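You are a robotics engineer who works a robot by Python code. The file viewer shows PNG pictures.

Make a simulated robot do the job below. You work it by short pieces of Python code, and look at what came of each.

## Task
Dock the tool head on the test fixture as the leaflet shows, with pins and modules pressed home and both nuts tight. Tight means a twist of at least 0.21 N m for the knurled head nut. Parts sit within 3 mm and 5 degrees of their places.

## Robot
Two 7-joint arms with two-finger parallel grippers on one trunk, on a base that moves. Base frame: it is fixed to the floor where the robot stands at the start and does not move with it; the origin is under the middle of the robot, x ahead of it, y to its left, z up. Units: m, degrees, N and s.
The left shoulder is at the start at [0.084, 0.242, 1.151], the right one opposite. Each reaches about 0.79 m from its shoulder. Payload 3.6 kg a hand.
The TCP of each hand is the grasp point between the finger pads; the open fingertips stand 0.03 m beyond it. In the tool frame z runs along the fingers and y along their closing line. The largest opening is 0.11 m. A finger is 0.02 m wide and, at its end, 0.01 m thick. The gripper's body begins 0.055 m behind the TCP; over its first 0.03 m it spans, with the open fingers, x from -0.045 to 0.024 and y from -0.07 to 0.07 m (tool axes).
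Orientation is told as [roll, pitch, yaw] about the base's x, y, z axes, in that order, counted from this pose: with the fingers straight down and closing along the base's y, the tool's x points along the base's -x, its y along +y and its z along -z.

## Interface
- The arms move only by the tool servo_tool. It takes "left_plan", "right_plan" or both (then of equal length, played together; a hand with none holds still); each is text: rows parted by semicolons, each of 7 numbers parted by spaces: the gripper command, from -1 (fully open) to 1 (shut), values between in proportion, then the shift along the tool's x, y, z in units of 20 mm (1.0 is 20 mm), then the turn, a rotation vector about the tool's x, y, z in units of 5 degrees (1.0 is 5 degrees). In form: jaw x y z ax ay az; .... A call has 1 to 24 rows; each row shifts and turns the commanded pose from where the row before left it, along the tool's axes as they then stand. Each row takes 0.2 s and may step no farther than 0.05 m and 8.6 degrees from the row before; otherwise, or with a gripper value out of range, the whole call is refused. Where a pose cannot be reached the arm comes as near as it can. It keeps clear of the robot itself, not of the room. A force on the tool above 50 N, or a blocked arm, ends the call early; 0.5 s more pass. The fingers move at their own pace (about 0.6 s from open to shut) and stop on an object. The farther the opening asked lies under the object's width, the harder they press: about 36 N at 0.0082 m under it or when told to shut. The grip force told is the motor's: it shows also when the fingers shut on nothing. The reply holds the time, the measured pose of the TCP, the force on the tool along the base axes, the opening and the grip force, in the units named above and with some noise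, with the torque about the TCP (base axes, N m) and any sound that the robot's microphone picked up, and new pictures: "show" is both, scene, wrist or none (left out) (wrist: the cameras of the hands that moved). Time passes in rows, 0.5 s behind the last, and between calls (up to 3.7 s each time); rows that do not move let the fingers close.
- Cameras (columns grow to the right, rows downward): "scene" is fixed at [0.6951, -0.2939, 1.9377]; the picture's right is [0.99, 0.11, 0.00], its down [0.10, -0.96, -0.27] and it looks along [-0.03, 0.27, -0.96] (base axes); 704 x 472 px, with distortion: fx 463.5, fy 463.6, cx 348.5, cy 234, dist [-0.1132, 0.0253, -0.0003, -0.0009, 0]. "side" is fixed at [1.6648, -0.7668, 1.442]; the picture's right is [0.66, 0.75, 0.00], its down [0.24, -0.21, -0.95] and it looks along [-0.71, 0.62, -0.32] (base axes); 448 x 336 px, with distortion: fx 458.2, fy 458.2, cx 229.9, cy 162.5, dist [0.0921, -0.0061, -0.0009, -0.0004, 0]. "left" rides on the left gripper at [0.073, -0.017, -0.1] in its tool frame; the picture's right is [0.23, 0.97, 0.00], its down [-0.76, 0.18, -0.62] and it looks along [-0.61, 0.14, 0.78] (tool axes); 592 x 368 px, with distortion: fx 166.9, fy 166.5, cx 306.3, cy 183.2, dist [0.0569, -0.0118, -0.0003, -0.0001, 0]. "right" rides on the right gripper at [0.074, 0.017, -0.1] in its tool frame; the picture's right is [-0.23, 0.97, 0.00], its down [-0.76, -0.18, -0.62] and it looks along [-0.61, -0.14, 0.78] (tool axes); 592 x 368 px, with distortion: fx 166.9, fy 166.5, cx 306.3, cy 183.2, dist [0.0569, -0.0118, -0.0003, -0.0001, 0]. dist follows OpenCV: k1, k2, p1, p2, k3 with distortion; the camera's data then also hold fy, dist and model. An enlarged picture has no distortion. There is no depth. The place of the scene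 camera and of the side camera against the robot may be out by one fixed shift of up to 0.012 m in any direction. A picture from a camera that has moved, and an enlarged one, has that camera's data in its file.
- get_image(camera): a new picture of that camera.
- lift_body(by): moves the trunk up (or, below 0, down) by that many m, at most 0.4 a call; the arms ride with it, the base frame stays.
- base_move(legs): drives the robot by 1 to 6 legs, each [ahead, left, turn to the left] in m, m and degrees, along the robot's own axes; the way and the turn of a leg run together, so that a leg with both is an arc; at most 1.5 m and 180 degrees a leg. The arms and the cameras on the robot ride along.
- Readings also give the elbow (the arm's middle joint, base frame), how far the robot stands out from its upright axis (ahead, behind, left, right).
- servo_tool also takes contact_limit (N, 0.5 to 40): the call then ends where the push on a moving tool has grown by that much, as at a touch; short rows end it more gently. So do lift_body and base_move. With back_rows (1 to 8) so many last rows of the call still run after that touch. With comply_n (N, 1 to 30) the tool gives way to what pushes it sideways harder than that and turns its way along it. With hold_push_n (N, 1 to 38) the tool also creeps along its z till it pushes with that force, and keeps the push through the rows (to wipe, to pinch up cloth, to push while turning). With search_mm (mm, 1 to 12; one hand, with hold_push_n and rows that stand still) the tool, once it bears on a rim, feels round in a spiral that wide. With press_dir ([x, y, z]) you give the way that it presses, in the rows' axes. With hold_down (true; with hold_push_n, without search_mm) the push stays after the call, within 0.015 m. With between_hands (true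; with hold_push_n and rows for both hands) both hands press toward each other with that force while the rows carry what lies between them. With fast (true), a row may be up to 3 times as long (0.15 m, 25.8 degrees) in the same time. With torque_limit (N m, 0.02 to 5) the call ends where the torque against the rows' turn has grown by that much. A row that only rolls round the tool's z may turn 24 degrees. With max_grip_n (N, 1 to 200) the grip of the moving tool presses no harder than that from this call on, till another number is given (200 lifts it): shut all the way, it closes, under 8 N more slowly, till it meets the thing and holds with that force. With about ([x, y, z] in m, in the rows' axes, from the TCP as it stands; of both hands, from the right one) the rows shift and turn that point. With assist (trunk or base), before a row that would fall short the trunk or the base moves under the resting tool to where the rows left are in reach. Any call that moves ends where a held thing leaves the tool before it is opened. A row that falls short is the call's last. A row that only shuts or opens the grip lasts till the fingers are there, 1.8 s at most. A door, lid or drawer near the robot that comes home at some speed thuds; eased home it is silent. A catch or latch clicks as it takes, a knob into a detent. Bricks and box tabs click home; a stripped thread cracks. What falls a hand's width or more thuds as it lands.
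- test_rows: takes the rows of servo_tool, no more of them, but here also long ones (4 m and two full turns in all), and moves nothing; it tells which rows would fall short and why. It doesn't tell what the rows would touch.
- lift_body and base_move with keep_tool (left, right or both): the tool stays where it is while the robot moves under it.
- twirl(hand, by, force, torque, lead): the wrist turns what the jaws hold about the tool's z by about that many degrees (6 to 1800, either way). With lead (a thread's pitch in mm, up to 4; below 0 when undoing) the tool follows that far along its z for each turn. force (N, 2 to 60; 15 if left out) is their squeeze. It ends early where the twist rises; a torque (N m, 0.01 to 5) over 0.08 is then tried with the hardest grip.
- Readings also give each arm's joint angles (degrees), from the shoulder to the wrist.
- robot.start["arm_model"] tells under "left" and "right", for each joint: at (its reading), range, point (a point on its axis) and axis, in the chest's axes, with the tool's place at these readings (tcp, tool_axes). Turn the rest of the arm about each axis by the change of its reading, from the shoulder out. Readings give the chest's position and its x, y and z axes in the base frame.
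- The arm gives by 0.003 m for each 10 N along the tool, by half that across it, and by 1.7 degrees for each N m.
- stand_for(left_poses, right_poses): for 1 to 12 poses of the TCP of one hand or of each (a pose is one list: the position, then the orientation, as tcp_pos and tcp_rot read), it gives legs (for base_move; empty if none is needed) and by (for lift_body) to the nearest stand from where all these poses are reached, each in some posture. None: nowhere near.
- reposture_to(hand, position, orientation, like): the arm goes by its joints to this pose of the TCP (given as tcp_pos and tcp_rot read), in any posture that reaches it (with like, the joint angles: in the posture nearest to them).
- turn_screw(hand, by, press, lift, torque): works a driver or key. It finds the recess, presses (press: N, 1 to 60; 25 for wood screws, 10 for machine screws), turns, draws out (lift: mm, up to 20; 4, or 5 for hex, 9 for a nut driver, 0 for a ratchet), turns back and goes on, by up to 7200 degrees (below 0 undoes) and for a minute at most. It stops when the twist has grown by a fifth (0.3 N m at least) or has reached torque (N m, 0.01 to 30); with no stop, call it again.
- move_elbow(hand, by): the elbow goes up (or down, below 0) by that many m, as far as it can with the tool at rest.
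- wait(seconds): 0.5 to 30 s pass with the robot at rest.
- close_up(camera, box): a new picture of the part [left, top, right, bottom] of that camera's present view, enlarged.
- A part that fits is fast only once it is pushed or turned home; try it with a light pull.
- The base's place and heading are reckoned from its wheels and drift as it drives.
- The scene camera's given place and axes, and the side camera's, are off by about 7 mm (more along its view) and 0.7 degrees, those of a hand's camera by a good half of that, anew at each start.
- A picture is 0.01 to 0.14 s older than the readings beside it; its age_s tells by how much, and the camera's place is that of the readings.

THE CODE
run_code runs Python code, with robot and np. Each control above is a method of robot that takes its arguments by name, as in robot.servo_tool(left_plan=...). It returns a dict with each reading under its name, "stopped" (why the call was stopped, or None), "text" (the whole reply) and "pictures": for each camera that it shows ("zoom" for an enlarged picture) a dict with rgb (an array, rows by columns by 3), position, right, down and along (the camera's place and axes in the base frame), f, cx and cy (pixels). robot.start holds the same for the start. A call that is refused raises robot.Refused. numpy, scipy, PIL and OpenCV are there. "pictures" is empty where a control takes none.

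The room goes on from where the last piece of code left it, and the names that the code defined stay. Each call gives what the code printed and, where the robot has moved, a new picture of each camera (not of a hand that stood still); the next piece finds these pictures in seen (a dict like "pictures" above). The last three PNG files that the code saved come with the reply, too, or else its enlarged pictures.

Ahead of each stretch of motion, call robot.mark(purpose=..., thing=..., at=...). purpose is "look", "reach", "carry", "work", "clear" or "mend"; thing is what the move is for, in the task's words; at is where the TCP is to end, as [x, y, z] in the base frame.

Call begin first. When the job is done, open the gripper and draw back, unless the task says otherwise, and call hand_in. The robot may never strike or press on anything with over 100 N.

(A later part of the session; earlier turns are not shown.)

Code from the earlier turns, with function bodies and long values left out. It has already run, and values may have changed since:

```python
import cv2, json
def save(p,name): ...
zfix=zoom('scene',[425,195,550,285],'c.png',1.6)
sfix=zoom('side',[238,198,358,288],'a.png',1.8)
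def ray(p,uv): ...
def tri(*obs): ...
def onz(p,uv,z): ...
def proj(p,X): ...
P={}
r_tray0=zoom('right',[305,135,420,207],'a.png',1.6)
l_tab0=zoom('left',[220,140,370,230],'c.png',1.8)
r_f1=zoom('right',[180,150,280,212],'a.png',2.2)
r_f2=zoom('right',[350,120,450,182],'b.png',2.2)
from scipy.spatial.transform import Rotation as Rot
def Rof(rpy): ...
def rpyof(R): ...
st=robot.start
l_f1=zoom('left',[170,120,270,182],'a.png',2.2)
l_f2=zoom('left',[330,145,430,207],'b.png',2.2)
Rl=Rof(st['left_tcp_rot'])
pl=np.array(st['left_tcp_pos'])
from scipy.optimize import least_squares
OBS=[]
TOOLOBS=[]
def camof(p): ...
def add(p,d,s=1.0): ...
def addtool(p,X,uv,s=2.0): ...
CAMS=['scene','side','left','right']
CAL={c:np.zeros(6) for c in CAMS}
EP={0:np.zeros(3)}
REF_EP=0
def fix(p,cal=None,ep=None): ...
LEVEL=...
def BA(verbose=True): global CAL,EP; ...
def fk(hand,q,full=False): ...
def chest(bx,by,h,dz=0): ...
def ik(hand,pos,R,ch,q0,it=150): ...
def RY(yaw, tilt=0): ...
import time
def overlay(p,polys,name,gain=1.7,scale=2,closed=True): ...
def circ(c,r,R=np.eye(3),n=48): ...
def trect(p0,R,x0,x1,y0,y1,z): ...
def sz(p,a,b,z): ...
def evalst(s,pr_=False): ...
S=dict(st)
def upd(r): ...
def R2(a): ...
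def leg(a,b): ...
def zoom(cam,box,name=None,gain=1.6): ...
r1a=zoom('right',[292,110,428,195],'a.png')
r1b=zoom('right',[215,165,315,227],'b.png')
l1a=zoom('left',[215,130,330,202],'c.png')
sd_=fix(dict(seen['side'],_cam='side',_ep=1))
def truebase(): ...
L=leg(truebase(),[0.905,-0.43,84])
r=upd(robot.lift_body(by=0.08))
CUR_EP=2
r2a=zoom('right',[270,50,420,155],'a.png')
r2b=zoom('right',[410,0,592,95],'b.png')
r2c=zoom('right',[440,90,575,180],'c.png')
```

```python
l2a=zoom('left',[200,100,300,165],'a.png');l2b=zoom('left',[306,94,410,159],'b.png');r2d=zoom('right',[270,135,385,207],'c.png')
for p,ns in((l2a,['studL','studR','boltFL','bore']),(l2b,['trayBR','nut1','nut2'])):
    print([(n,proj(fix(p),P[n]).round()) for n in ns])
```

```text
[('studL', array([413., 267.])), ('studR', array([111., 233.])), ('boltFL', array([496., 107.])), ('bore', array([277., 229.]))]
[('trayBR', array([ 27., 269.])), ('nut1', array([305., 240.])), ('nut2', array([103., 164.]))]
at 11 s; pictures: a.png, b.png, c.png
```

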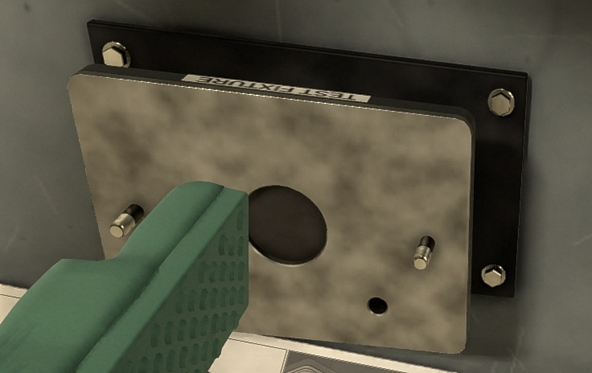

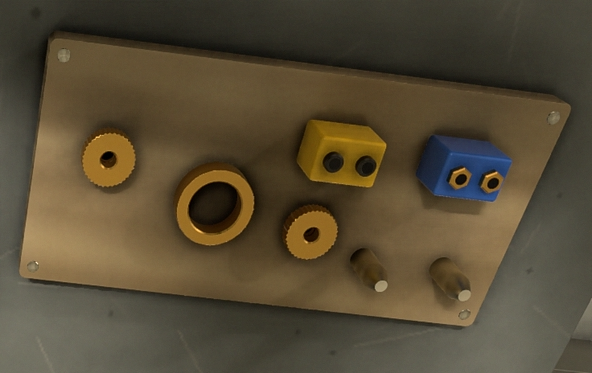

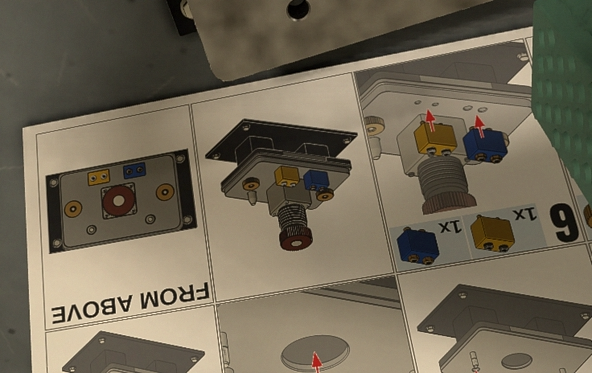

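```python
add(r2a,{'studL':(432,189),'studR':(180,273),'bore':(293,219),'holeL':(378,259),'holeR':(236,305)})
add(r2b,{'trayBR':(52,282),'trayFR':(66,61),'nut1':(353,106),'nut2':(129,135),'trayBL':(530,114),'pin1top':(579,65),'pin2top':(467,106),'ring':(243,129)},1.5)
add(r2c,{'headtop':(446,296),'hBig1':(319,104),'hBig2':(152,200),'hS1':(382,122),'hS2':(124,263),'hB1':(197,275),'hscr1':(364,189),'hscr2':(277,234)},1.5)
add(l2a,{'studL':(420,264),'studR':(117,231),'holeL':(377,306),'boltFL':(502,103),'boltBL':(493,276),'boltFR':(114,57)})
add(l2b,{'trayFR':(64,55),'trayBR':(33,266),'trayFL':(554,117),'trayBL':(464,314),'nut1':(311,235),'nut2':(108,160),'ring':(214,208),'pin1top':(464,295),'pin2top':(381,286),'yel1':(367,167),'yel2':(334,163),'blue1':(493,183),'blue2':(460,179)})
def fix(p,cal=None,ep=None):
    cal=CAL if cal is None else cal; ep=EP if ep is None else ep
    d=cal[p['_cam']]
    if '_M' not in p:
        U,_,Vt=np.linalg.svd(np.array([p['right'],p['down'],p['along']]).T);p['_M']=U@Vt
    M=p['_M'];pos=p['position']+M@d[:3];M2=M@cv2.Rodrigues(np.array(d[3:]))[0]
    e=ep[p['_ep'] if p['_cam'] in('left','right') else 0]
    if e.any():
        Rz=cv2.Rodrigues(np.array([0,0,e[2]]))[0];c=np.array([.7,0,0]);pos=Rz@(pos-c)+c+[e[0],e[1],0];M2=Rz@M2
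    q={k:p[k] for k in('f','cx','cy','fy','dist') if k in p}
    q.update(position=pos,right=M2[:,0],down=M2[:,1],along=M2[:,2]);return q
def rebase(n):
    global REF_EP
    b=EP[n].copy()
    for e in EP: EP[e]=np.r_[R2(-np.degrees(b[2]))@(EP[e][:2]-b[:2]),EP[e][2]-b[2]]
    REF_EP=n
rebase(2);LEVEL[4].append('holeR');BA()
for i in range(4):
    g=robot.get_image(camera='left');p=g['pictures']['left'];print(p['position'],p['along'],p['right'],[k for k in g])
```

```text
scene [ 2.1488 -2.8098  5.3706] [-0.1958  0.8179  0.2   ] sd [3.9506 3.2037 2.6634]
side [ 3.7029  6.988  -4.4354] [ 0.0747 -0.382   0.0711] sd [4.6181 2.9554 5.6653]
left [ 4.0604  2.8342 -8.7035] [ 0.1064 -0.0462  0.134 ] sd [0.5222 0.5365 0.6741]
right [-0.7097 -0.2598  5.8475] [ 0.2074  0.0306 -0.4444] sd [0.4186 0.4423 0.6326]
{1: array([-0.0026, -0.0024,  0.001 ]), 0: array([-0.0179,  0.0082,  0.0246]), 2: array([0., 0., 0.])}
benchFL [ 0.4394 -0.2108  0.8443] [2.7 2.1 2.5]
blue1 [ 0.5593 -0.0683  0.9001] [1.9 1.4 1.8]
blue2 [ 0.5777 -0.0678  0.9001] [1.8 1.3 1.8]
boltBL [0.8859 0.0787 0.8559] [1.  1.5 2.8]
boltFL [ 0.8882 -0.031   0.8578] [0.9 1.  2.1]
boltFR [ 1.1021 -0.0244  0.8581] [0.8 1.1 2.2]
bore [0.9944 0.0269 0.9317] [0.6 0.9 1.7]
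hB1 [0.6033 0.312  0.858 ] [2.1 2.2 2.3]
hBig1 [0.5631 0.1933 0.8578] [2.  1.8 2.2]
hBig2 [0.6503 0.2352 0.8577] [1.8 1.9 2.2]
hS1 [0.5193 0.219  0.8578] [2.2 2.  2.3]
hS2 [0.6574 0.2852 0.8578] [1.8 2.  2.3]
hY1 [0.5303 0.2776 0.8579] [2.2 2.2 2.3]
hY2 [0.5504 0.2868 0.8579] [2.4 2.3 2.3]
headtop [0.5879 0.2526 0.9914] [2.  2.  1.8]
holeL [0.9447 0.0681 0.9317] [0.7 1.1 1.8]
holeR [1.0416 0.0714 0.9317] [0.7 1.1 1.8]
hscr1 [0.5776 0.2228 0.918 ] [2.  1.9 2. ]
hscr2 [0.6178 0.2419 0.9182] [1.9 1.9 2.1]
hscr4 [0.5575 0.2605 0.9192] [2.8 2.5 2.4]
nut1 [ 0.6379 -0.018   0.8784] [1.6 1.3 1.9]
nut2 [ 0.7644 -0.0433  0.8784] [1.2 1.1 1.9]
pin1top [ 0.5468 -0.0048  0.9022] [2.  1.5 1.9]
pin2top [ 0.5969 -0.0031  0.9023] [1.8 1.4 1.9]
ring [ 0.698  -0.0252  0.8773] [1.4 1.2 2. ]
studL [0.9174 0.0255 0.957 ] [0.7 0.9 1.7]
studLb [0.9174 0.0248 0.9317] [1.1 1.2 1.8]
studR [1.0708 0.0298 0.9569] [0.6 0.9 1.7]
studRb [1.0711 0.0293 0.9318] [1.  1.2 1.8]
trayBL [0.5187 0.0224 0.864 ] [2.1 1.6 2. ]
trayBR [0.7944 0.0309 0.8638] [1.1 1.2 1.9]
trayFL [ 0.5225 -0.0982  0.8639] [2.1 1.5 1.9]
trayFR [ 0.7979 -0.0899  0.8638] [1.1 1.  1.9]
yel1 [ 0.6297 -0.0665  0.8999] [1.6 1.2 1.8]
yel2 [ 0.6481 -0.0661  0.8999] [1.6 1.2 1.8]
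  res left None pin2top [ 1.3933 -3.8864]
rms 0.5152094130655014 tool [ 0.2 -0.8  0.7  0.3 -0.5 -0.5 -0.4  1.4 -0.2 -0.2 -0.2  0.8  0.7 -1.   0.2  0.5]
[ 0.8535 -0.2072  1.4139] [-0.0929  0.611  -0.7861] [-0.9888 -0.1497  0.0004] ['stopped', 'text', 'taken', 'pictures']
[ 0.8535 -0.2072  1.4139] [-0.0929  0.611  -0.7861] [-0.9888 -0.1497  0.0004] ['stopped', 'text', 'taken', 'pictures']
[ 0.8535 -0.2072  1.4139] [-0.0929  0.611  -0.7861] [-0.9888 -0.1497  0.0004] ['stopped', 'text', 'taken', 'pictures']
[ 0.8535 -0.2072  1.4139] [-0.0929  0.611  -0.7861] [-0.9888 -0.1497  0.0004] ['stopped', 'text', 'taken', 'pictures']
at 11 s; pictures: none, as the robot has not moved
```

```python
from scipy.spatial.transform import Slerp
def pose(h): return np.array(S[h+'_tcp_pos'],float),Rof(S[h+'_tcp_rot'])
def jaw(w): return float(np.clip(1-2*w/0.11,-1,1))
def path(h,wps,n=None,step=.03,astep=6.5,blend=.04,ease=True,start=None):
    p0,R_=pose(h) if start is None else start
    ps=[p0]+[np.array(w[0],float) for w in wps];Rs=[R_]
    for w in wps: Rs.append(Rs[-1] if w[1] is None else w[1])
    k=len(ps);sl=Slerp(np.arange(k),Rot.from_matrix(Rs));T=np.linspace(0,k-1,200*(k-1)+1)
    lin=lambda t:np.array([np.interp(t,np.arange(k),[p[i] for p in ps]) for i in range(3)]).T
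    X=lin(T)
    for i in range(1,k-1):
        a=min(.5,blend/max(1e-6,np.linalg.norm(ps[i]-ps[i-1])));b=min(.5,blend/max(1e-6,np.linalg.norm(ps[i+1]-ps[i])))
        m=(T>=i-a)&(T<=i+b);u=np.interp(T[m],[i-a,i,i+b],[0,.5,1])[:,None]
        X[m]=(1-u)**2*lin(i-a)+2*u*(1-u)*ps[i]+u**2*lin(i+b)
    Q=sl(T);d=np.maximum(np.linalg.norm(np.diff(X,axis=0),axis=1)/step,np.degrees((Q[:-1].inv()*Q[1:]).magnitude())/astep)+1e-12
    s=np.r_[0,np.cumsum(d)]
    if n is None: n=max(1,int(np.ceil(s[-1])))
    w=np.ones(n)
    if ease and n>=6: w[0]=w[-1]=.55;w[1]=w[-2]=.9
    ss=np.cumsum(w)/w.sum()*s[-1];tt=np.clip(np.interp(ss,s,T),0,k-1)
    return [(p0,R_)]+[(np.array([np.interp(t,T,X[:,i]) for i in range(3)]),sl(t).as_matrix()) for t in tt]
def rows(pp,j,hold=0):
    out=[];n=len(pp)-1;js=list(j) if np.ndim(j) else [j]*n
    for (a,A),(b,B),g in zip(pp[:-1],pp[1:],js):
        v=A.T@(b-a)/.02;w=np.degrees(Rot.from_matrix(A.T@B).as_rotvec())/5
        out.append(' '.join('%.4f'%x for x in [g,*v,*w]))
    out+=['%.4f 0 0 0 0 0 0'%js[-1]]*hold
    return '; '.join(out)
def rep(r,h):
    print('t',r['time'],'stop:',r['stopped'],'|',h,r[h+'_tcp_pos'],r[h+'_tcp_rot'],'F',r[h+'_contact_force'],'T',r[h+'_torque'],'open',r[h+'_opening'],'grip',r[h+'_grasp_force'],'q',r[h+'_joint angles'],{k:v for k,v in r.items() if k not in st})
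def servo(h,plan,**kw):
    r=upd(robot.servo_tool(**{h+'_plan':plan},**kw));rep(r,h);return r
def go(h,wps,j,hold=0,n=None,step=.03,astep=6.5,blend=.04,**kw):
    return servo(h,rows(path(h,wps,n,step,astep,blend),j,hold),**kw)
Rpark=Rot.from_euler('y',32,degrees=True).as_matrix()@RY(88)
Rpin=RY(115)
pl_=rows(path('left',[([.56,-.02,1.06],Rpin),([*P['pin1top'][:2],.955],Rpin)],n=17),jaw(.036))
pr_=rows(path('right',[([1.22,-.03,1.16],Rot.from_euler('y',18,degrees=True).as_matrix()@RY(87)),([1.25,-.01,1.02],Rpark)],n=17),jaw(.044))
print(robot.test_rows(left_plan=pl_,right_plan=pr_)['text'])
for p in (l1a,l2a):
    t,R_=p['_tcp'];print(R_.T@(p['position']-t),R_.T@p['along'],R_.T@p['right'])
p=l_tab0;print(Rl.T@(p['position']-pl),Rl.T@p['along'],Rl.T@p['right'])
```

```text
right hand would fall short: row 11, 12, 14, 15, 17 (row 11: joint 7 at its end (1 is at the shoulder); short by 0.01 m and 1.0 degrees; another posture of the arm reaches the last pose; with assist the robot looks for a place from which the rows are in reach)
[ 0.0743 -0.018  -0.1012] [-0.607   0.1408  0.7821] [0.228  0.9737 0.0017]
[ 0.0744 -0.017  -0.1016] [-0.6084  0.1416  0.7808] [0.2285 0.9736 0.0016]
[ 0.0721 -0.0177 -0.0987] [-0.6082  0.1387  0.7816] [0.2266 0.974  0.0033]
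at 11 s; pictures: scene, side
```

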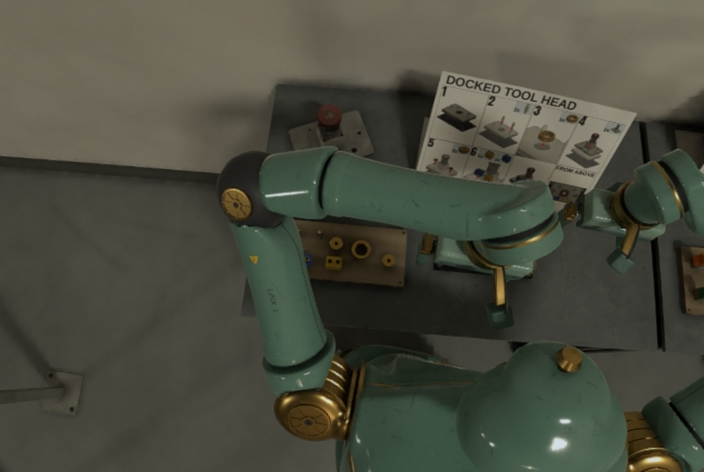

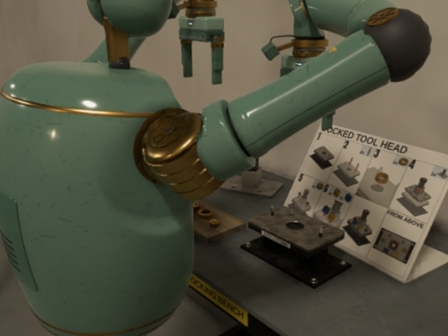

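```python
for p in (l_tab0,l1a,l2a,r_tray0,r1a,r2a): print(p['position'],p['along'],p['right'])
for yw,tl in((78,30),(70,32),(80,22)):
    Rpark=Rot.from_euler('y',tl,degrees=True).as_matrix()@RY(yw)
    pr_=rows(path('right',[([1.22,-.03,1.16],Rot.from_euler('y',tl/2,degrees=True).as_matrix()@RY(yw+3)),([1.25,-.01,1.02],Rpark)],n=17),jaw(.044))
    print(yw,tl,robot.test_rows(left_plan=pl_,right_plan=pr_)['text'])
```

```text
[0.2032 0.0549 1.3331] [ 0.6052  0.1398 -0.7837] [-0.2283  0.9736 -0.0025]
[ 0.5413 -0.3888  1.3341] [-0.1011  0.6132 -0.7834] [-0.9861 -0.1664 -0.003 ]
[ 0.8535 -0.2072  1.4139] [-0.0929  0.611  -0.7861] [-0.9888 -0.1497  0.0004]
[ 0.3134 -0.121   1.2643] [ 0.6063 -0.1423 -0.7824] [ 0.2274  0.9738 -0.001 ]
[ 0.7252 -0.2873  1.2648] [ 0.1816  0.5942 -0.7836] [-0.9566  0.2912 -0.0008]
[ 1.0396 -0.1094  1.3458] [ 0.188   0.5909 -0.7846] [-0.9529  0.3035  0.0003]
78 30 right hand would fall short: row 17 (row 17: joint 7 at its end (1 is at the shoulder); short by 0.012 m and 1.0 degrees; another posture of the arm reaches the last pose; with assist the robot looks for a place from which the rows are in reach)
70 32 every row is in reach
80 22 every row is in reach
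at 11 s; pictures: scene, side
```

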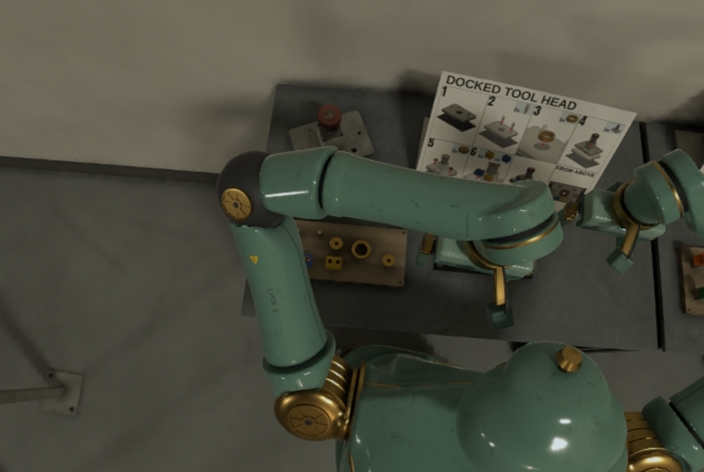

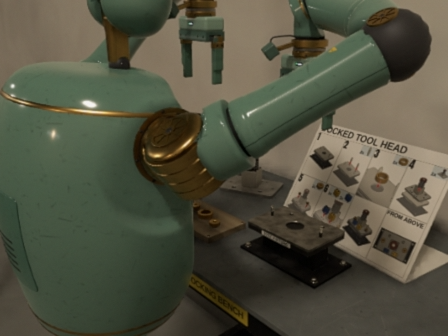

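```python
def mount(h):
    s=1 if h=='left' else -1;az=np.radians(13.13);a=np.array([-.6235*np.cos(az),s*.6235*np.sin(az),.7818]);a/=np.linalg.norm(a);rt=np.array([s*np.sin(az),np.cos(az),0])
    return np.array([.0735,-s*.01715,-.1]),np.array([rt,np.cross(a,rt),a]).T
def tcp_of(p,h=None):
    c,Mt=mount(h or p['_cam']);U,_,Vt=np.linalg.svd(np.array([p['right'],p['down'],p['along']]).T);R_=U@Vt@Mt.T;return p['position']-R_@c,R_
def pose(h): return tcp_of(robot.get_image(camera=h)['pictures'][h],h)
TOOLOBS.clear()
for p,y,uvs in((r_f1,-.055,[(356,73),(412,177)]),(r_f2,.055,[(147,89),(144,216)]),(l_f1,-.055,[(421,80),(422,200)]),(l_f2,.055,[(199,88),(150,183)])):
    t,R_=tcp_of(p)
    for sx,uv in zip((1,-1),uvs): addtool(p,t+R_@[sx*.01,y,.03],uv,4)
def rep(r,h):
    t,R_=pose(h)
    print('t',r['time'],'stop:',r['stopped'],'|',h,'tcp',t,rpyof(R_).round(2),'read',r[h+'_tcp_pos'],'F',r[h+'_contact_force'],'T',r[h+'_torque'],'open',r[h+'_opening'],'grip',r[h+'_grasp_force'],'q',r[h+'_joint angles'],{k:v for k,v in r.items() if k not in st})
Rpark=Rot.from_euler('y',28,degrees=True).as_matrix()@RY(72)
pl_=rows(path('left',[([.555,-.015,1.06],Rpin),([*P['pin1top'][:2],.955],Rpin)],n=18),jaw(.036))
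pr_=rows(path('right',[([1.22,-.03,1.16],Rot.from_euler('y',16,degrees=True).as_matrix()@RY(76)),([1.25,-.01,1.03],Rpark)],n=18),jaw(.044))
t=robot.test_rows(left_plan=pl_,right_plan=pr_)['text'];print(t);assert 'every' in t
robot.mark(purpose="reach",thing="first pin",at=[.547,-.005,.90])
r=upd(robot.servo_tool(left_plan=pl_,right_plan=pr_));rep(r,'left');rep(r,'right')
def full(cam):
    p=robot.get_image(camera=cam)['pictures'][cam];p['_cam']=cam;p['_ep']=CUR_EP;return p
def look(cam,X,w=100,name='a.png',gain=1.7):
    f=full(cam);H,W=f['rgb'].shape[:2];u,v=proj(fix(f),X);h=w*H/W
    l=np.clip(u-w/2,0,W-w);t=np.clip(v-h/2,0,H-h)
    return zoom(cam,[l,t,l+w,t+h],name,gain)
def pred(p,ns=None):
    H,W=p['rgb'].shape[:2];q=fix(p);o={}
    for n in (ns or P):
        u=proj(q,P[n])
        if 0<=u[0]<W and 0<=u[1]<H and (P[n]-q['position'])@q['along']>0:o[n]=tuple(float(a) for a in u.round(1))
    print(p['_cam'],p['_id'],o)
l3a=look('left',P['pin1top']-[0,0,.01],100,'a.png');pred(l3a)
l3b=look('left',P['blue2'],150,'b.png');pred(l3b)
r3a=look('right',P['bore'],130,'c.png');pred(r3a)
```

```text
every row is in reach
t 14.8 stop: None | left tcp [ 0.5462 -0.0052  0.9569] [ -0.3   -0.22 115.26] read [0.5462, -0.0046, 0.9566] F [-0.3, -0.4, -0.8] T [0.02, -0.01, 0.03] open 0.0357 grip 0.0 q [95.9, 78.0, -106.1, 118.4, -124.6, 89.7, -135.2] {"left joints allow a turn about the tool's z of": [40.0, -310.0], "right joints allow a turn about the tool's z of": [340.0, 0.0]}
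t 14.8 stop: None | right tcp [ 1.2496 -0.01    1.029 ] [26.91  8.24 73.87] read [1.25, -0.0098, 1.029] F [-0.6, -0.2, 0.2] T [-0.03, 0.02, 0.0] open 0.0438 grip 0.0 q [99.8, 73.3, -100.5, 103.7, -88.9, 85.0, -166.6] {"left joints allow a turn about the tool's z of": [40.0, -310.0], "right joints allow a turn about the tool's z of": [340.0, 0.0]}
left 10 {'pin1top': (296.6, 210.6), 'pin2top': (40.0, 38.1), 'trayBL': (325.6, 290.8)}
left 11 {'blue1': (365.6, 244.4), 'blue2': (298.5, 180.9), 'trayFL': (534.7, 219.9)}
right 12 {'studR': (197.5, 336.3), 'studLb': (470.5, 33.5), 'studRb': (120.6, 343.2), 'holeL': (417.3, 228.7), 'bore': (299.1, 184.7), 'boltBL': (313.3, 210.4)}
at 15 s; pictures: scene, right, left, side, a.png, b.png, c.png
```

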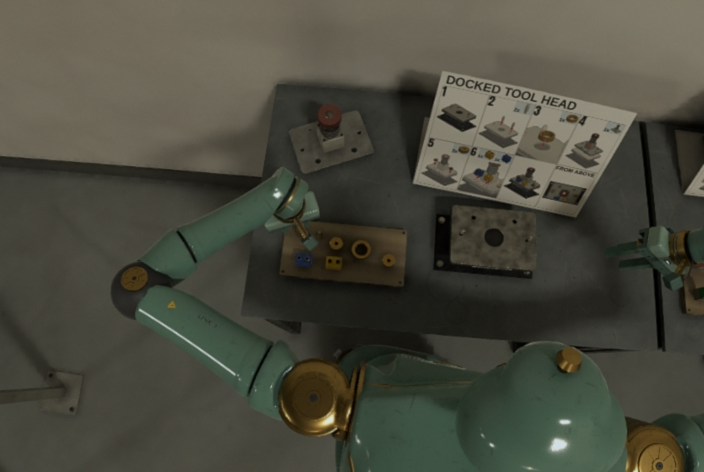

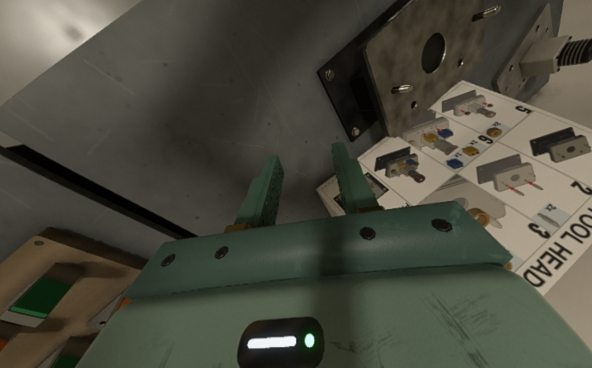

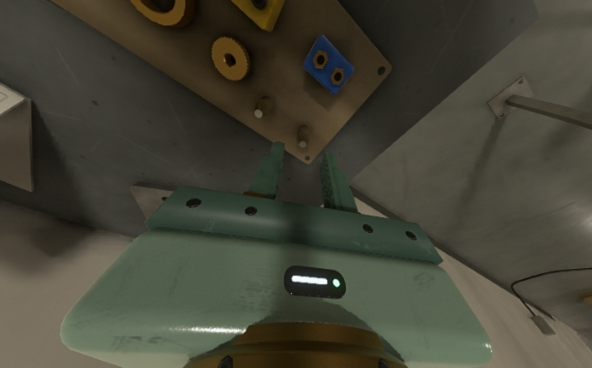

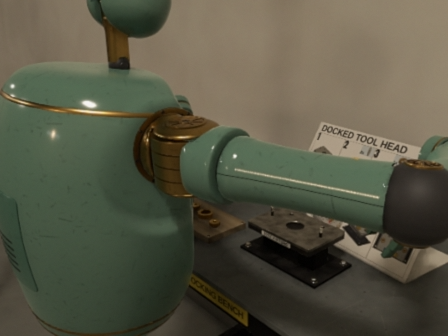

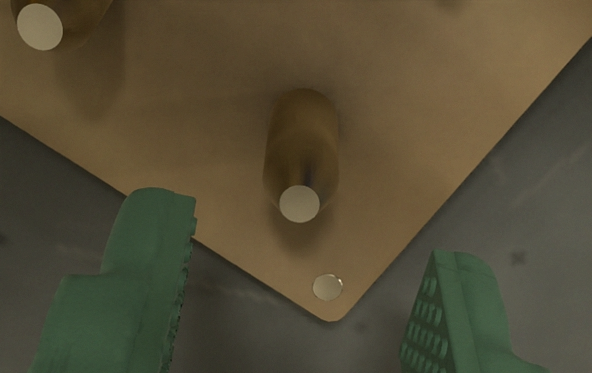

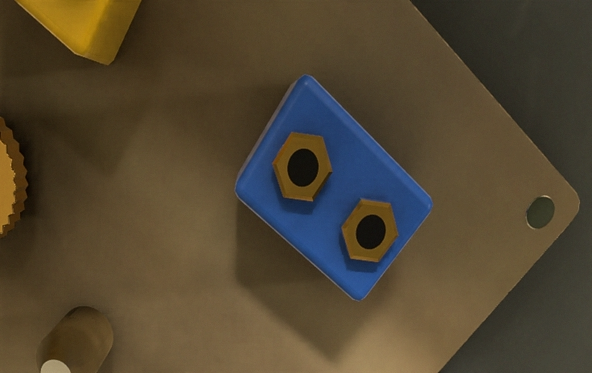

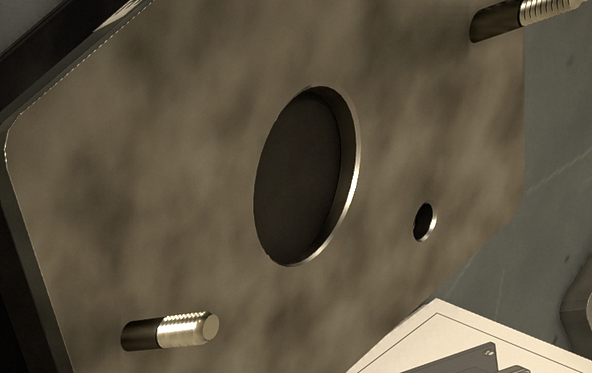

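```python
add(l3a,{'pin1top':(299.7,203.7),'pin2top':(40,26.5),'trayBL':(328,287)})
add(l3b,{'blue1':(370.5,232),'blue2':(303,167.5),'trayFL':(540.5,212)})
add(r3a,{'studR':(210,327),'holeL':(425,222),'bore':(307.5,176)},1.5)
t,R_=tcp_of(l3a);addtool(l3a,t+R_@[.01,-.018,.03],(197,197),3);addtool(l3a,t+R_@[.01,.018,.03],(433,249),3);addtool(l3a,t+R_@[-.01,.018,.03],(398,355),3)
BA()
l3c=look('left',P['nut1'],130,'a.png');pred(l3c)
r3b=look('right',P['studR'],100,'b.png');pred(r3b)
r3c=look('right',P['studL'],140,'c.png');pred(r3c)
```

```text
scene [ 0.7269 -3.9747 10.1116] [-0.1789  0.7456  0.1335] sd [3.3762 2.947  1.0992]
side [1.7858 3.6584 7.2102] [ 0.0465 -0.4033 -0.0657] sd [3.7318 2.1759 2.0659]
left [ 2.2756  3.0246 -7.6311] [0.1575 0.1271 0.1303] sd [0.2435 0.2871 0.548 ]
right [ 0.1323 -1.1228  5.4692] [ 0.1661  0.0728 -0.4736] sd [0.3559 0.3886 0.5795]
{1: array([-0.0004, -0.0011,  0.0007]), 0: array([-0.0137,  0.0064,  0.0238]), 2: array([0., 0., 0.])}
benchFL [ 0.4423 -0.2104  0.8465] [1.4 1.2 1.8]
blue1 [ 0.5613 -0.0692  0.9025] [0.3 0.3 0.8]
blue2 [ 0.5793 -0.0687  0.9024] [0.3 0.3 0.8]
boltBL [0.8854 0.0769 0.859 ] [0.6 1.1 2.1]
boltFL [ 0.8879 -0.032   0.8611] [0.4 0.6 1. ]
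boltFR [ 1.1    -0.0252  0.8616] [0.6 0.8 0.9]
bore [0.9931 0.0252 0.9348] [0.4 0.5 0.5]
hB1 [0.6045 0.3088 0.8609] [0.8 1.  1. ]
hBig1 [0.5648 0.1907 0.8607] [0.6 0.7 1. ]
hBig2 [0.6514 0.2324 0.8607] [0.6 0.8 1. ]
hS1 [0.5213 0.2162 0.8608] [0.6 0.7 1. ]
hS2 [0.6583 0.2821 0.8608] [0.6 0.9 1. ]
hY1 [0.5321 0.2744 0.8608] [0.7 0.8 1. ]
hY2 [0.5521 0.2835 0.8608] [1.1 1.  1.1]
headtop [0.5893 0.2495 0.9935] [0.7 0.9 1. ]
holeL [0.9438 0.0662 0.9347] [0.4 0.5 0.5]
holeR [1.0401 0.0696 0.9346] [0.5 0.7 0.6]
hscr1 [0.5792 0.22   0.9205] [0.6 0.7 1. ]
hscr2 [0.6191 0.239  0.9209] [0.6 0.8 1.1]
hscr4 [0.5591 0.2573 0.9217] [1.7 1.7 2. ]
nut1 [ 0.6392 -0.0192  0.8811] [0.4 0.4 0.8]
nut2 [ 0.7649 -0.0442  0.8811] [0.4 0.5 0.8]
pin1top [ 0.5486 -0.0061  0.9046] [0.3 0.4 0.8]
pin2top [ 0.5983 -0.0044  0.9046] [0.3 0.4 0.8]
ring [ 0.6989 -0.0263  0.8799] [0.4 0.5 0.9]
studL [0.9169 0.0239 0.9601] [0.4 0.5 0.6]
studLb [0.9168 0.0232 0.9347] [0.8 0.9 0.6]
studR [1.0687 0.0281 0.9603] [0.4 0.5 0.6]
studRb [1.0692 0.0278 0.9348] [0.9 1.  0.6]
trayBL [0.5206 0.0209 0.8667] [0.4 0.4 0.8]
trayBR [0.7947 0.0295 0.8666] [0.4 0.5 0.8]
trayFL [ 0.5245 -0.0986  0.8665] [0.4 0.3 0.8]
trayFR [ 0.7983 -0.0904  0.8666] [0.4 0.4 0.8]
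yel1 [ 0.6311 -0.0673  0.9023] [0.4 0.4 0.8]
yel2 [ 0.6494 -0.0669  0.9023] [0.4 0.4 0.8]
  res left None pin2top [ 1.0105 -3.9086]
rms 0.5453426999593465 tool [ 0.2 -1.   0.7  0.  -0.8 -0.6 -0.7  1.3  0.2  0.5  0.1  1.4  0.1 -0.5 -0.3  0.8  1.2  0.1 -0.2 -0.8 -0.4 -0.9]
left 13 {'nut1': (294.8, 183.4)}
right 14 {'studR': (297.3, 186.3), 'studRb': (193.9, 197.8), 'holeL': (575.9, 50.8), 'boltBL': (438.0, 29.6), 'holeR': (316.0, 287.5)}
right 15 {'trayBR': (191.4, 1.6), 'studL': (288.7, 46.8), 'studLb': (187.9, 79.7), 'holeL': (136.9, 264.3), 'bore': (26.5, 221.6), 'hBig1': (453.6, 128.7), 'hBig2': (345.6, 292.5), 'hS1': (493.4, 135.6), 'hscr2': (539.8, 248.8), 'hB1': (381.2, 369.5), 'hY1': (463.1, 249.0), 'hY2': (440.2, 282.1), 'boltBL': (36.4, 248.9)}
at 15 s; pictures: a.png, b.png, c.png
```

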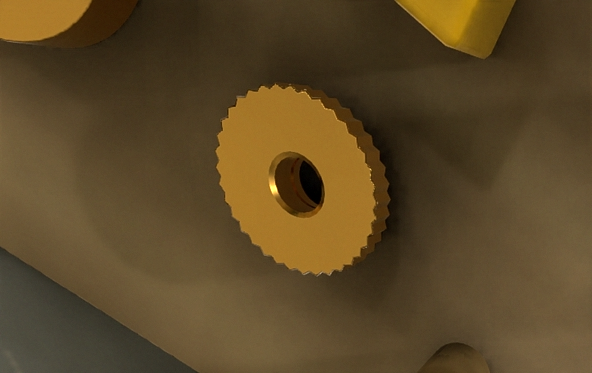

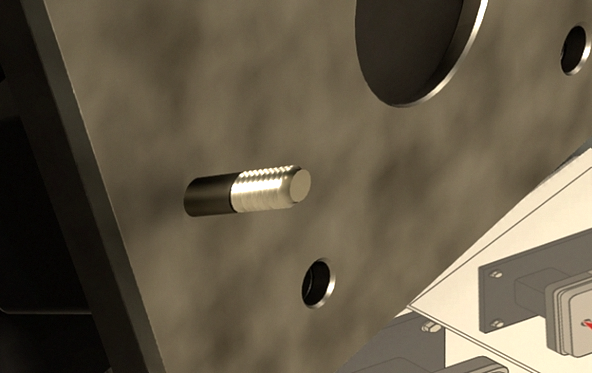

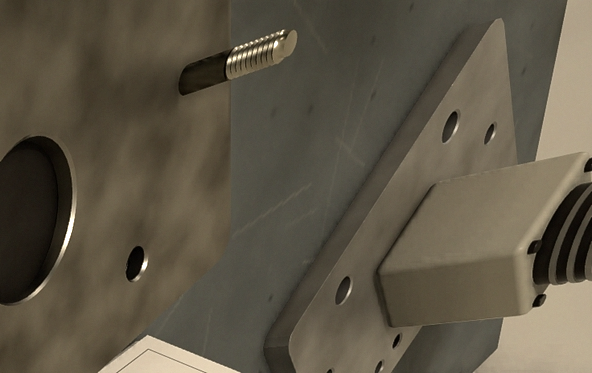

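```python
add(l3c,{'nut1':(296.5,184.5)});add(r3b,{'studR':(301,186),'holeR':(318.5,283),'holeL':(576,50)},1.5);add(r3c,{'studL':(290,44),'hBig1':(451,127),'hBig2':(344,291),'hS1':(491,133),'hscr2':(537,247)},1.5)
BA(False);print(P['pin1top'],P['holeL'],P['holeR'])
robot.mark(purpose="reach",thing="first pin",at=[*P['pin1top'][:2],.9045])
r=go('left',[([*P['pin1top'][:2],.938],Rpin),([*P['pin1top'][:2],.9045],Rpin)],jaw(.036),step=.012)
r=servo('left','1 0 0 0 0 0 0')
l4a=look('left',P['pin1top']-[0,0,.015],100,'a.png');pred(l4a)
```

```text
res left None pin2top [ 0.9514 -3.8558]
rms 0.5769064107798301 tool [-0.  -0.9  0.6  0.2 -0.7 -0.6 -0.7  1.3  0.2  0.4 -0.   1.3 -0.  -0.6 -0.4  0.7  1.   0.  -0.4 -0.9 -0.6 -1. ]
[ 0.5485 -0.0061  0.9048] [0.9436 0.0663 0.9348] [1.0394 0.0692 0.9349]
t 16.2 stop: None | left tcp [ 0.5479 -0.0042  0.9039] [  0.2   -0.35 114.67] read [0.5462, -0.0033, 0.9025] F [0.5, -0.5, 0.4] T [0.01, -0.05, 0.01] open 0.0357 grip 0.0 q [91.1, 74.0, -111.1, 114.1, -125.6, 79.4, -130.2] {"left joints allow a turn about the tool's z of": [40.0, -310.0]}
t 16.8 stop: None | left tcp [ 0.5484 -0.0044  0.9043] [  0.34   0.08 114.81] read [0.5463, -0.0036, 0.9027] F [-0.3, 0.1, 0.6] T [-0.01, -0.02, -0.03] open 0.0125 grip 35.8 q [91.1, 73.9, -111.1, 113.9, -125.3, 79.7, -130.4] {'left_mean force': [0.02, 0.19, 0.23], 'right_mean force': [0.07, -0.3, -0.21], "left joints allow a turn about the tool's z of": [40.0, -310.0]}
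left 16 {'pin1top': (297.0, 248.1), 'trayBL': (328.0, 298.0)}
at 17 s; pictures: scene, left, side, a.png
```

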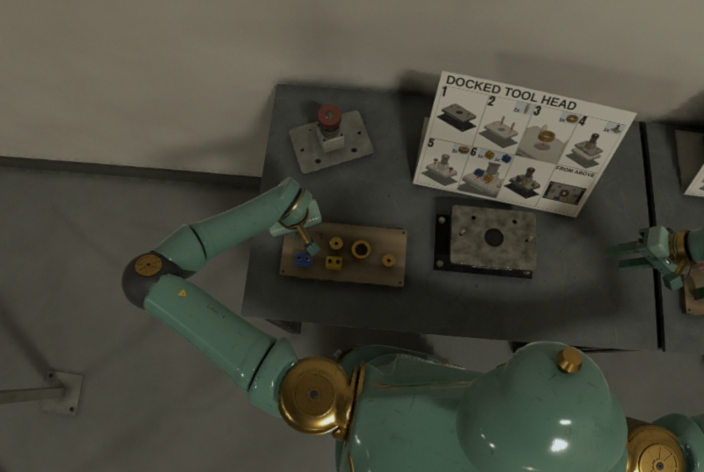

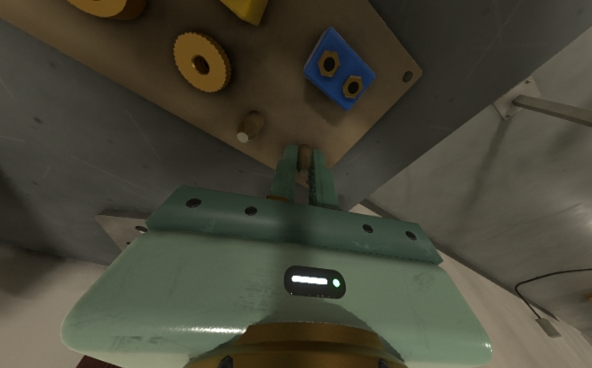

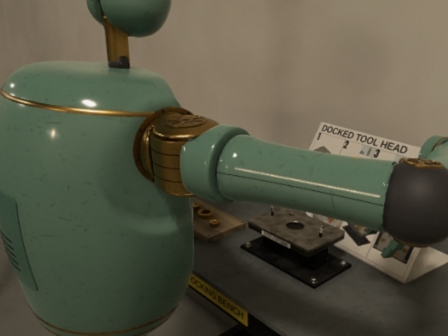

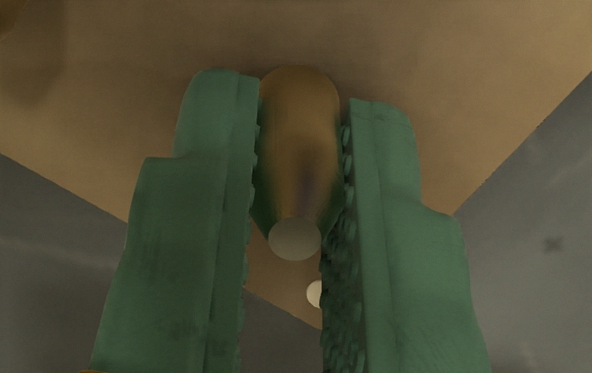

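```python
l4b=look('left',(P['pin2top']+P['nut1'])/2,190,'a.png');pred(l4b)
l4c=look('left',(P['blue2']+P['trayFL'])/2,130,'b.png');pred(l4c)
```

```text
left 17 {'pin2top': (349.8, 291.5), 'nut1': (226.4, 72.0)}
left 18 {'blue1': (201.3, 255.9), 'blue2': (91.4, 152.0), 'trayFL': (445.1, 207.6)}
at 17 s; pictures: a.png, b.png
```

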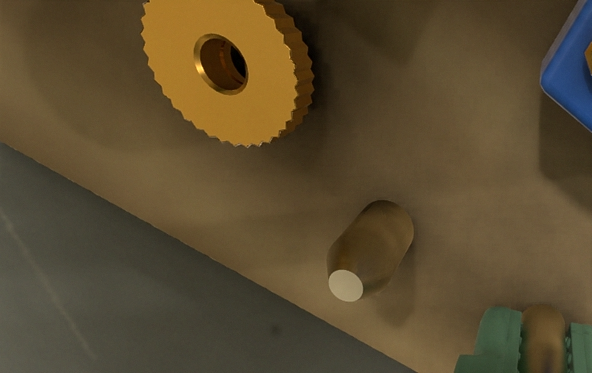

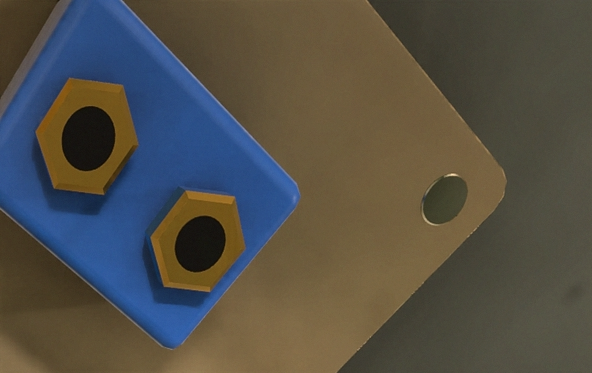

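```python
add(l4b,{'pin2top':(345.5,285.5),'nut1':(221.5,64)});add(l4c,{'blue1':(200,243.5),'blue2':(88.5,138),'trayFL':(444.5,199)})
SH={}
def skey(p): return (p['_cam'],)+tuple(np.round(p['position'],4)) if p['_cam'] in('left','right') else None
def fix(p,cal=None,ep=None,sh=None,raw=False):
    cal=CAL if cal is None else cal; ep=EP if ep is None else ep; sh=SH if sh is None else sh
    d=cal[p['_cam']]
    if '_M' not in p:
        U,_,Vt=np.linalg.svd(np.array([p['right'],p['down'],p['along']]).T);p['_M']=U@Vt
    if '_k' not in p: p['_k']=skey(p)
    M=p['_M'];pos=p['position']+M@d[:3];M2=M@cv2.Rodrigues(np.array(d[3:]))[0]
    if not raw:
        s=sh.get(p['_k'])
        if s is not None: pos=pos+s[:3];M2=cv2.Rodrigues(np.array(s[3:]))[0]@M2
        e=ep[p['_ep'] if p['_cam'] in('left','right') else 0]
        if e.any():
            Rz=cv2.Rodrigues(np.array([0,0,e[2]]))[0];c=np.array([.7,0,0]);pos=Rz@(pos-c)+c+[e[0],e[1],0];M2=Rz@M2
    q={k:p[k] for k in('f','cx','cy','fy','dist') if k in p}
    q.update(position=pos,right=M2[:,0],down=M2[:,1],along=M2[:,2]);return q
from scipy.optimize._numdiff import approx_derivative,group_columns
import scipy.sparse as sps
SD={}
def BA(show=(),shots=0):
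    global CAL,EP,SH
    names=sorted({o[1] for o in OBS}); names=[n for n in names if len({tuple(np.round(o[0]['position'],2)) for o in OBS if o[1]==n})>=2]
    obs=[o for o in OBS if o[1] in names];eps=[e for e in EP if e!=REF_EP]
    ks=list(dict.fromkeys(skey(o[0]) for o in obs if skey(o[0])))
    o1=24;o2=o1+3*len(eps);o3=o2+6*len(ks)
    x0=np.concatenate([CAL[c] for c in CAMS]+[EP[e] for e in eps]+[SH.get(k,np.zeros(6)) for k in ks]+[tri(*[(fix(o[0]),o[2]) for o in obs if o[1]==n])[0] for n in names])
    def unpack(x):
        ep={e:x[o1+3*i:o1+3*i+3] for i,e in enumerate(eps)};ep[REF_EP]=np.zeros(3)
        return {c:x[6*i:6*i+6] for i,c in enumerate(CAMS)},ep,{k:x[o2+6*i:o2+6*i+6] for i,k in enumerate(ks)},{n:x[o3+3*i:o3+3*i+3] for i,n in enumerate(names)}
    pri=np.concatenate([[.007,.007,.012]+[np.radians(.6)]*3]*2+[[.003,.003,.006]+[np.radians(.35)]*3]*2+[[.03,.03,.04]]*len(eps)+[[.0007]*3+[np.radians(.1)]*3]*len(ks))
    def res(x):
        cal,ep,sh,X=unpack(x);cache={};r=[]
        for p,n,uv,s in obs:
            if id(p) not in cache: cache[id(p)]=fix(p,cal,ep,sh)
            r.append((proj(cache[id(p)],X[n])-uv)/s)
        for p,W,uv,s in TOOLOBS: r.append((proj(fix(p,cal,raw=True),W)-uv)/s)
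        r.append(x[:o3]/pri)
        for g in LEVEL:
            z=np.array([X[n][2] for n in g if n in X])
            if len(z): r.append((z-z.mean())/.0002)
        return np.concatenate(r)
    J0=approx_derivative(res,x0+1e-5,method='2-point',abs_step=1e-6);st_=sps.csc_matrix((np.abs(J0)>0).astype(int));gr=group_columns(st_)
    s=least_squares(res,x0,jac=lambda x:approx_derivative(res,x,method='2-point',abs_step=1e-7,sparsity=(st_,gr)).toarray(),loss='soft_l1',f_scale=2,x_scale=1e-3,max_nfev=25,ftol=1e-5)
    CAL,EP,SH,X=unpack(s.x);P.update(X);r=res(s.x)
    sd=np.sqrt(np.diag(np.linalg.inv(s.jac.T@s.jac)));sc_,se_,ss_,sX=unpack(sd);SD.update(sX)
    for c in CAMS[2:]: print(c,(CAL[c][:3]*1000).round(2),np.degrees(CAL[c][3:]).round(2),'sd',(sc_[c][:3]*1000).round(2))
    for k in ks[-shots:] if shots else []: print(' shot',k[0],np.array(k[1:]),(SH[k][:3]*1000).round(2),np.degrees(SH[k][3:]).round(2))
    for n in show: print(n,X[n],np.round(sX[n]*1000,1))
    for i,o in enumerate(obs):
        if np.abs(r[2*i:2*i+2]).max()>2.8: print('  res',o[0]['_cam'],o[0].get('_id'),o[1],r[2*i:2*i+2]*o[3])
    print('rms',np.sqrt(np.mean(r[:2*len(obs)]**2)).round(2),'tool',np.round(r[2*len(obs):2*len(obs)+2*len(TOOLOBS)],1))
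t0=time.time();BA(['pin1top','pin2top','holeL','holeR','bore','ring','trayFL'],20);print(time.time()-t0)
def intool(p,uv,z=None,y=None):
    t,R_=tcp_of(p);o,d=ray(fix(p,raw=True),uv);o=R_.T@(o-t);d=R_.T@d
    return o+d*((z-o[2])/d[2] if z is not None else (y-o[1])/d[1])
print(intool(l4a,(295,239),z=0))
```

```text
left [ 2.41  2.95 -7.67] [0.13 0.11 0.02] sd [0.38 0.39 0.65]
right [-0.07 -1.5   6.32] [ 0.09  0.12 -0.41] sd [0.41 0.43 0.62]
 shot right [ 0.3134 -0.121   1.2643] [ 0.25 -0.14  0.22] [-0.02 -0.08 -0.03]
 shot left [0.2032 0.0549 1.3331] [-0.3   0.1   0.36] [0.05 0.   0.01]
 shot right [ 0.7252 -0.2873  1.2648] [-0.09 -0.04  0.19] [ 0.02 -0.01  0.01]
 shot left [ 0.5413 -0.3888  1.3341] [ 0.09  0.04 -0.09] [-0.   -0.03 -0.01]
 shot right [ 1.0396 -0.1094  1.3458] [-0.53  0.01 -0.78] [-0.1  -0.03  0.05]
 shot left [ 0.8535 -0.2072  1.4139] [-0.13 -0.11 -0.17] [ 0.01 -0.01 -0.04]
 shot left [ 0.5928 -0.0649  1.0567] [ 0.58 -0.28  0.3 ] [-0.02 -0.03 -0.01]
 shot right [ 1.262  -0.0749  1.1355] [ 0.57 -0.11 -0.1 ] [0.01 0.04 0.01]
 shot left [ 0.5953 -0.0635  1.0043] [-0.45  0.5   0.04] [-0.01  0.02  0.02]
pin1top [ 0.5491 -0.0062  0.9044] [0.6 0.7 0.9]
pin2top [ 0.5989 -0.0045  0.9044] [0.6 0.6 0.9]
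holeL [0.9441 0.0666 0.9343] [0.6 0.6 0.8]
holeR [1.0398 0.0695 0.9344] [0.6 0.7 0.8]
bore [0.9933 0.0256 0.9343] [0.6 0.6 0.8]
ring [ 0.6994 -0.0264  0.8799] [0.6 0.7 1. ]
trayFL [ 0.5252 -0.0989  0.8664] [0.7 0.6 0.9]
rms 0.38 tool [-0.3 -0.8  0.4  0.3  0.  -0.8 -0.   1.3  0.2  0.4  0.   1.2  0.  -0.4 -0.4  0.9  1.1  0.1 -0.3 -0.7 -0.5 -0.9]
1.079256534576416
[0.0028 0.0002 0.    ]
at 17 s; pictures: none, as the robot has not moved
```

```python
off=np.array([.0028,.0002,0])
t,R_=pose('left');tg=P['holeR']-Rpin@off
robot.mark(purpose="carry",thing="first pin",at=[*tg[:2],.972])
pp=path('left',[(t+[0,0,.03],None)],n=3)
pp+=path('left',[([t[0],t[1],1.0],Rpin),([.80,.05,1.05],Rpin),([*tg[:2],1.05],Rpin),([*tg[:2],1.0],Rpin)],n=20,start=pp[-1],blend=.05)[1:]
pl_=rows(pp,1);tx=robot.test_rows(left_plan=pl_)['text'];print(tx);assert 'every' in tx
r=servo('left',pl_)
l5a=look('left',P['holeR']+[0,0,.02],100,'a.png');pred(l5a)
r5a=look('right',P['holeR']+[0,0,.02],100,'b.png');pred(r5a)
l5b=look('left',(P['studR']+P['bore'])/2,150,'c.png');pred(l5b)
```

```text
every row is in reach
t 22.3 stop: None | left tcp [1.0407 0.0689 0.9989] [ -0.26   0.04 115.24] read [1.0407, 0.0701, 0.9987] F [0.2, -0.3, -0.8] T [-0.01, 0.02, 0.02] open 0.0125 grip 36.6 q [95.0, -12.5, -98.2, 55.1, -116.9, 99.3, -113.2] {"left joints allow a turn about the tool's z of": [60.0, -300.0]}
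left 19 {'holeR': (297.5, 133.3)}
right 20 {'studR': (201.0, 89.7), 'studRb': (97.5, 101.2), 'holeR': (219.9, 187.7)}
left 21 {'studR': (167.3, 89.3), 'studRb': (166.4, 62.7), 'bore': (393.1, 251.5), 'holeR': (157.0, 270.5)}
at 22 s; pictures: scene, left, side, a.png, b.png, c.png
```

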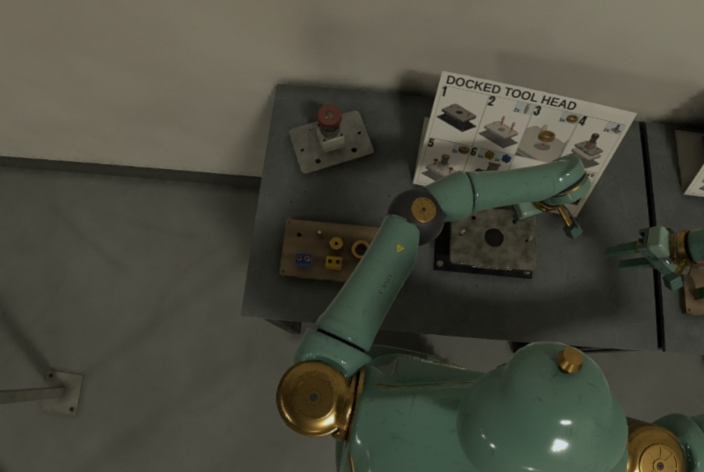

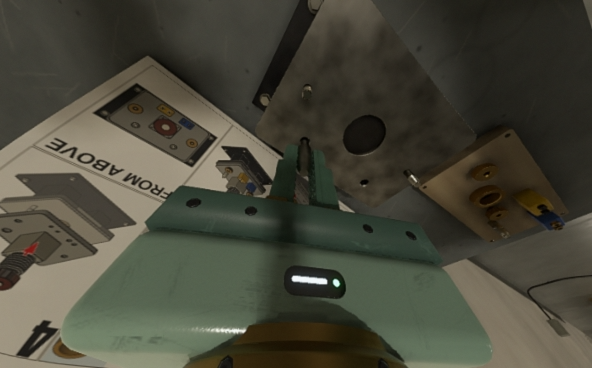

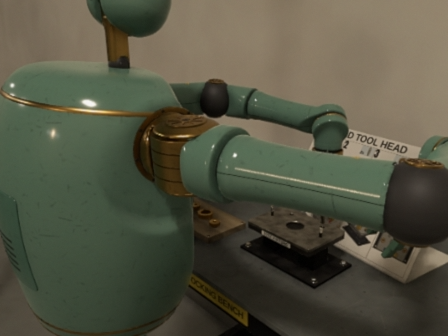

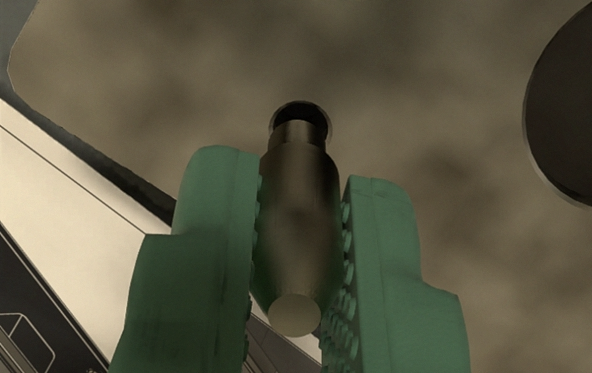

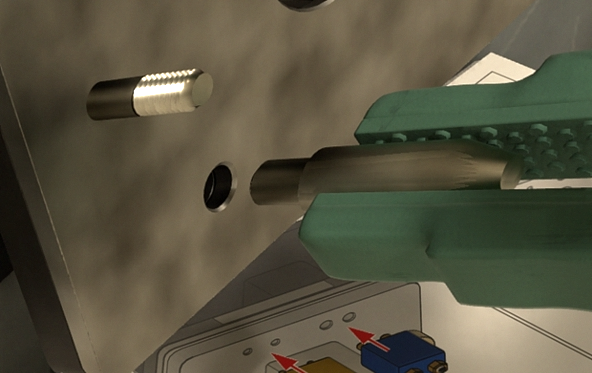

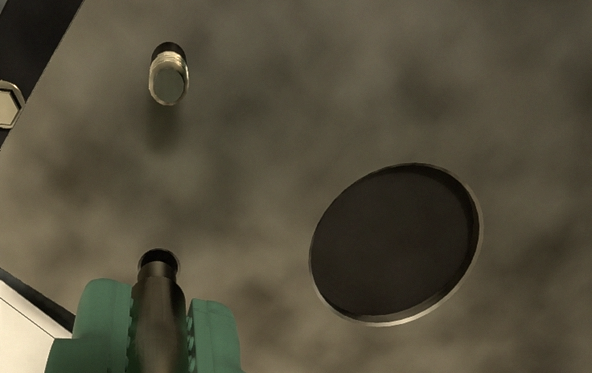

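```python
add(l5a,{'holeR':(300,128.5),'p5top':(294.5,315)});add(r5a,{'holeR':(220.5,186),'studR':(202.5,89.5)});add(r5a,{'p5top':(512,174)},2);add(l5b,{'studR':(168.5,84),'bore':(396,244.5)})
add(r5a,{'p5end':(263,182.5)},1.5);add(l5a,{'p5end':(296.5,144)},2.5)
l5c=look('left',(P['studL']+P['holeL'])/2,100,'c.png');
BA(['holeR','p5top','p5end','studR','bore'],3);pred(l5c)
e=P['p5end'];tp=P['p5top'];ax=(tp-e)/np.linalg.norm(tp-e)
pol=[circ(P['holeR'],.0058),circ(e,.005),circ(tp-ax*.038,.007),circ(tp,.0033),[e,[*e[:2],P['holeR'][2]]]]
overlay(l5a,pol,'a.png');overlay(r5a,pol,'b.png')
print(intool(l5a,(294.5,315),z=0))
```

```text
left [ 2.46  2.99 -7.59] [0.14 0.09 0.06] sd [0.36 0.38 0.63]
right [-0.09 -1.53  6.23] [ 0.09  0.1  -0.39] sd [0.4  0.42 0.61]
 shot left [ 0.5953 -0.0635  1.0043] [-0.35  0.41  0.06] [-0.01  0.01  0.02]
 shot left [1.0871 0.0096 1.099 ] [-0.28  0.61  0.02] [ 0.04  0.03 -0.05]
 shot right [ 1.2623 -0.0747  1.1354] [ 0.16 -0.14 -0.03] [ 0.   -0.   -0.01]
holeR [1.0397 0.0693 0.9344] [0.5 0.6 0.7]
p5top [1.0414 0.0672 0.9987] [0.6 0.7 0.9]
p5end [1.0419 0.0672 0.9474] [0.8 0.7 1. ]
studR [1.0688 0.0284 0.9601] [0.5 0.5 0.7]
bore [0.9935 0.025  0.9343] [0.5 0.5 0.7]
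rms 0.39 tool [-0.2 -0.7  0.5  0.4  0.  -0.7  0.   1.3  0.2  0.4 -0.   1.2  0.1 -0.5 -0.3  0.8  1.1  0.  -0.3 -0.8 -0.5 -0.9]
left 22 {'trayBR': (510.7, 203.2), 'studL': (470.4, 190.5), 'studLb': (409.7, 111.7), 'holeL': (159.9, 176.1), 'boltBL': (192.9, 139.0)}
[ 0.0028  0.0001 -0.    ]
at 22 s; pictures: c.png, a.png, b.png
```

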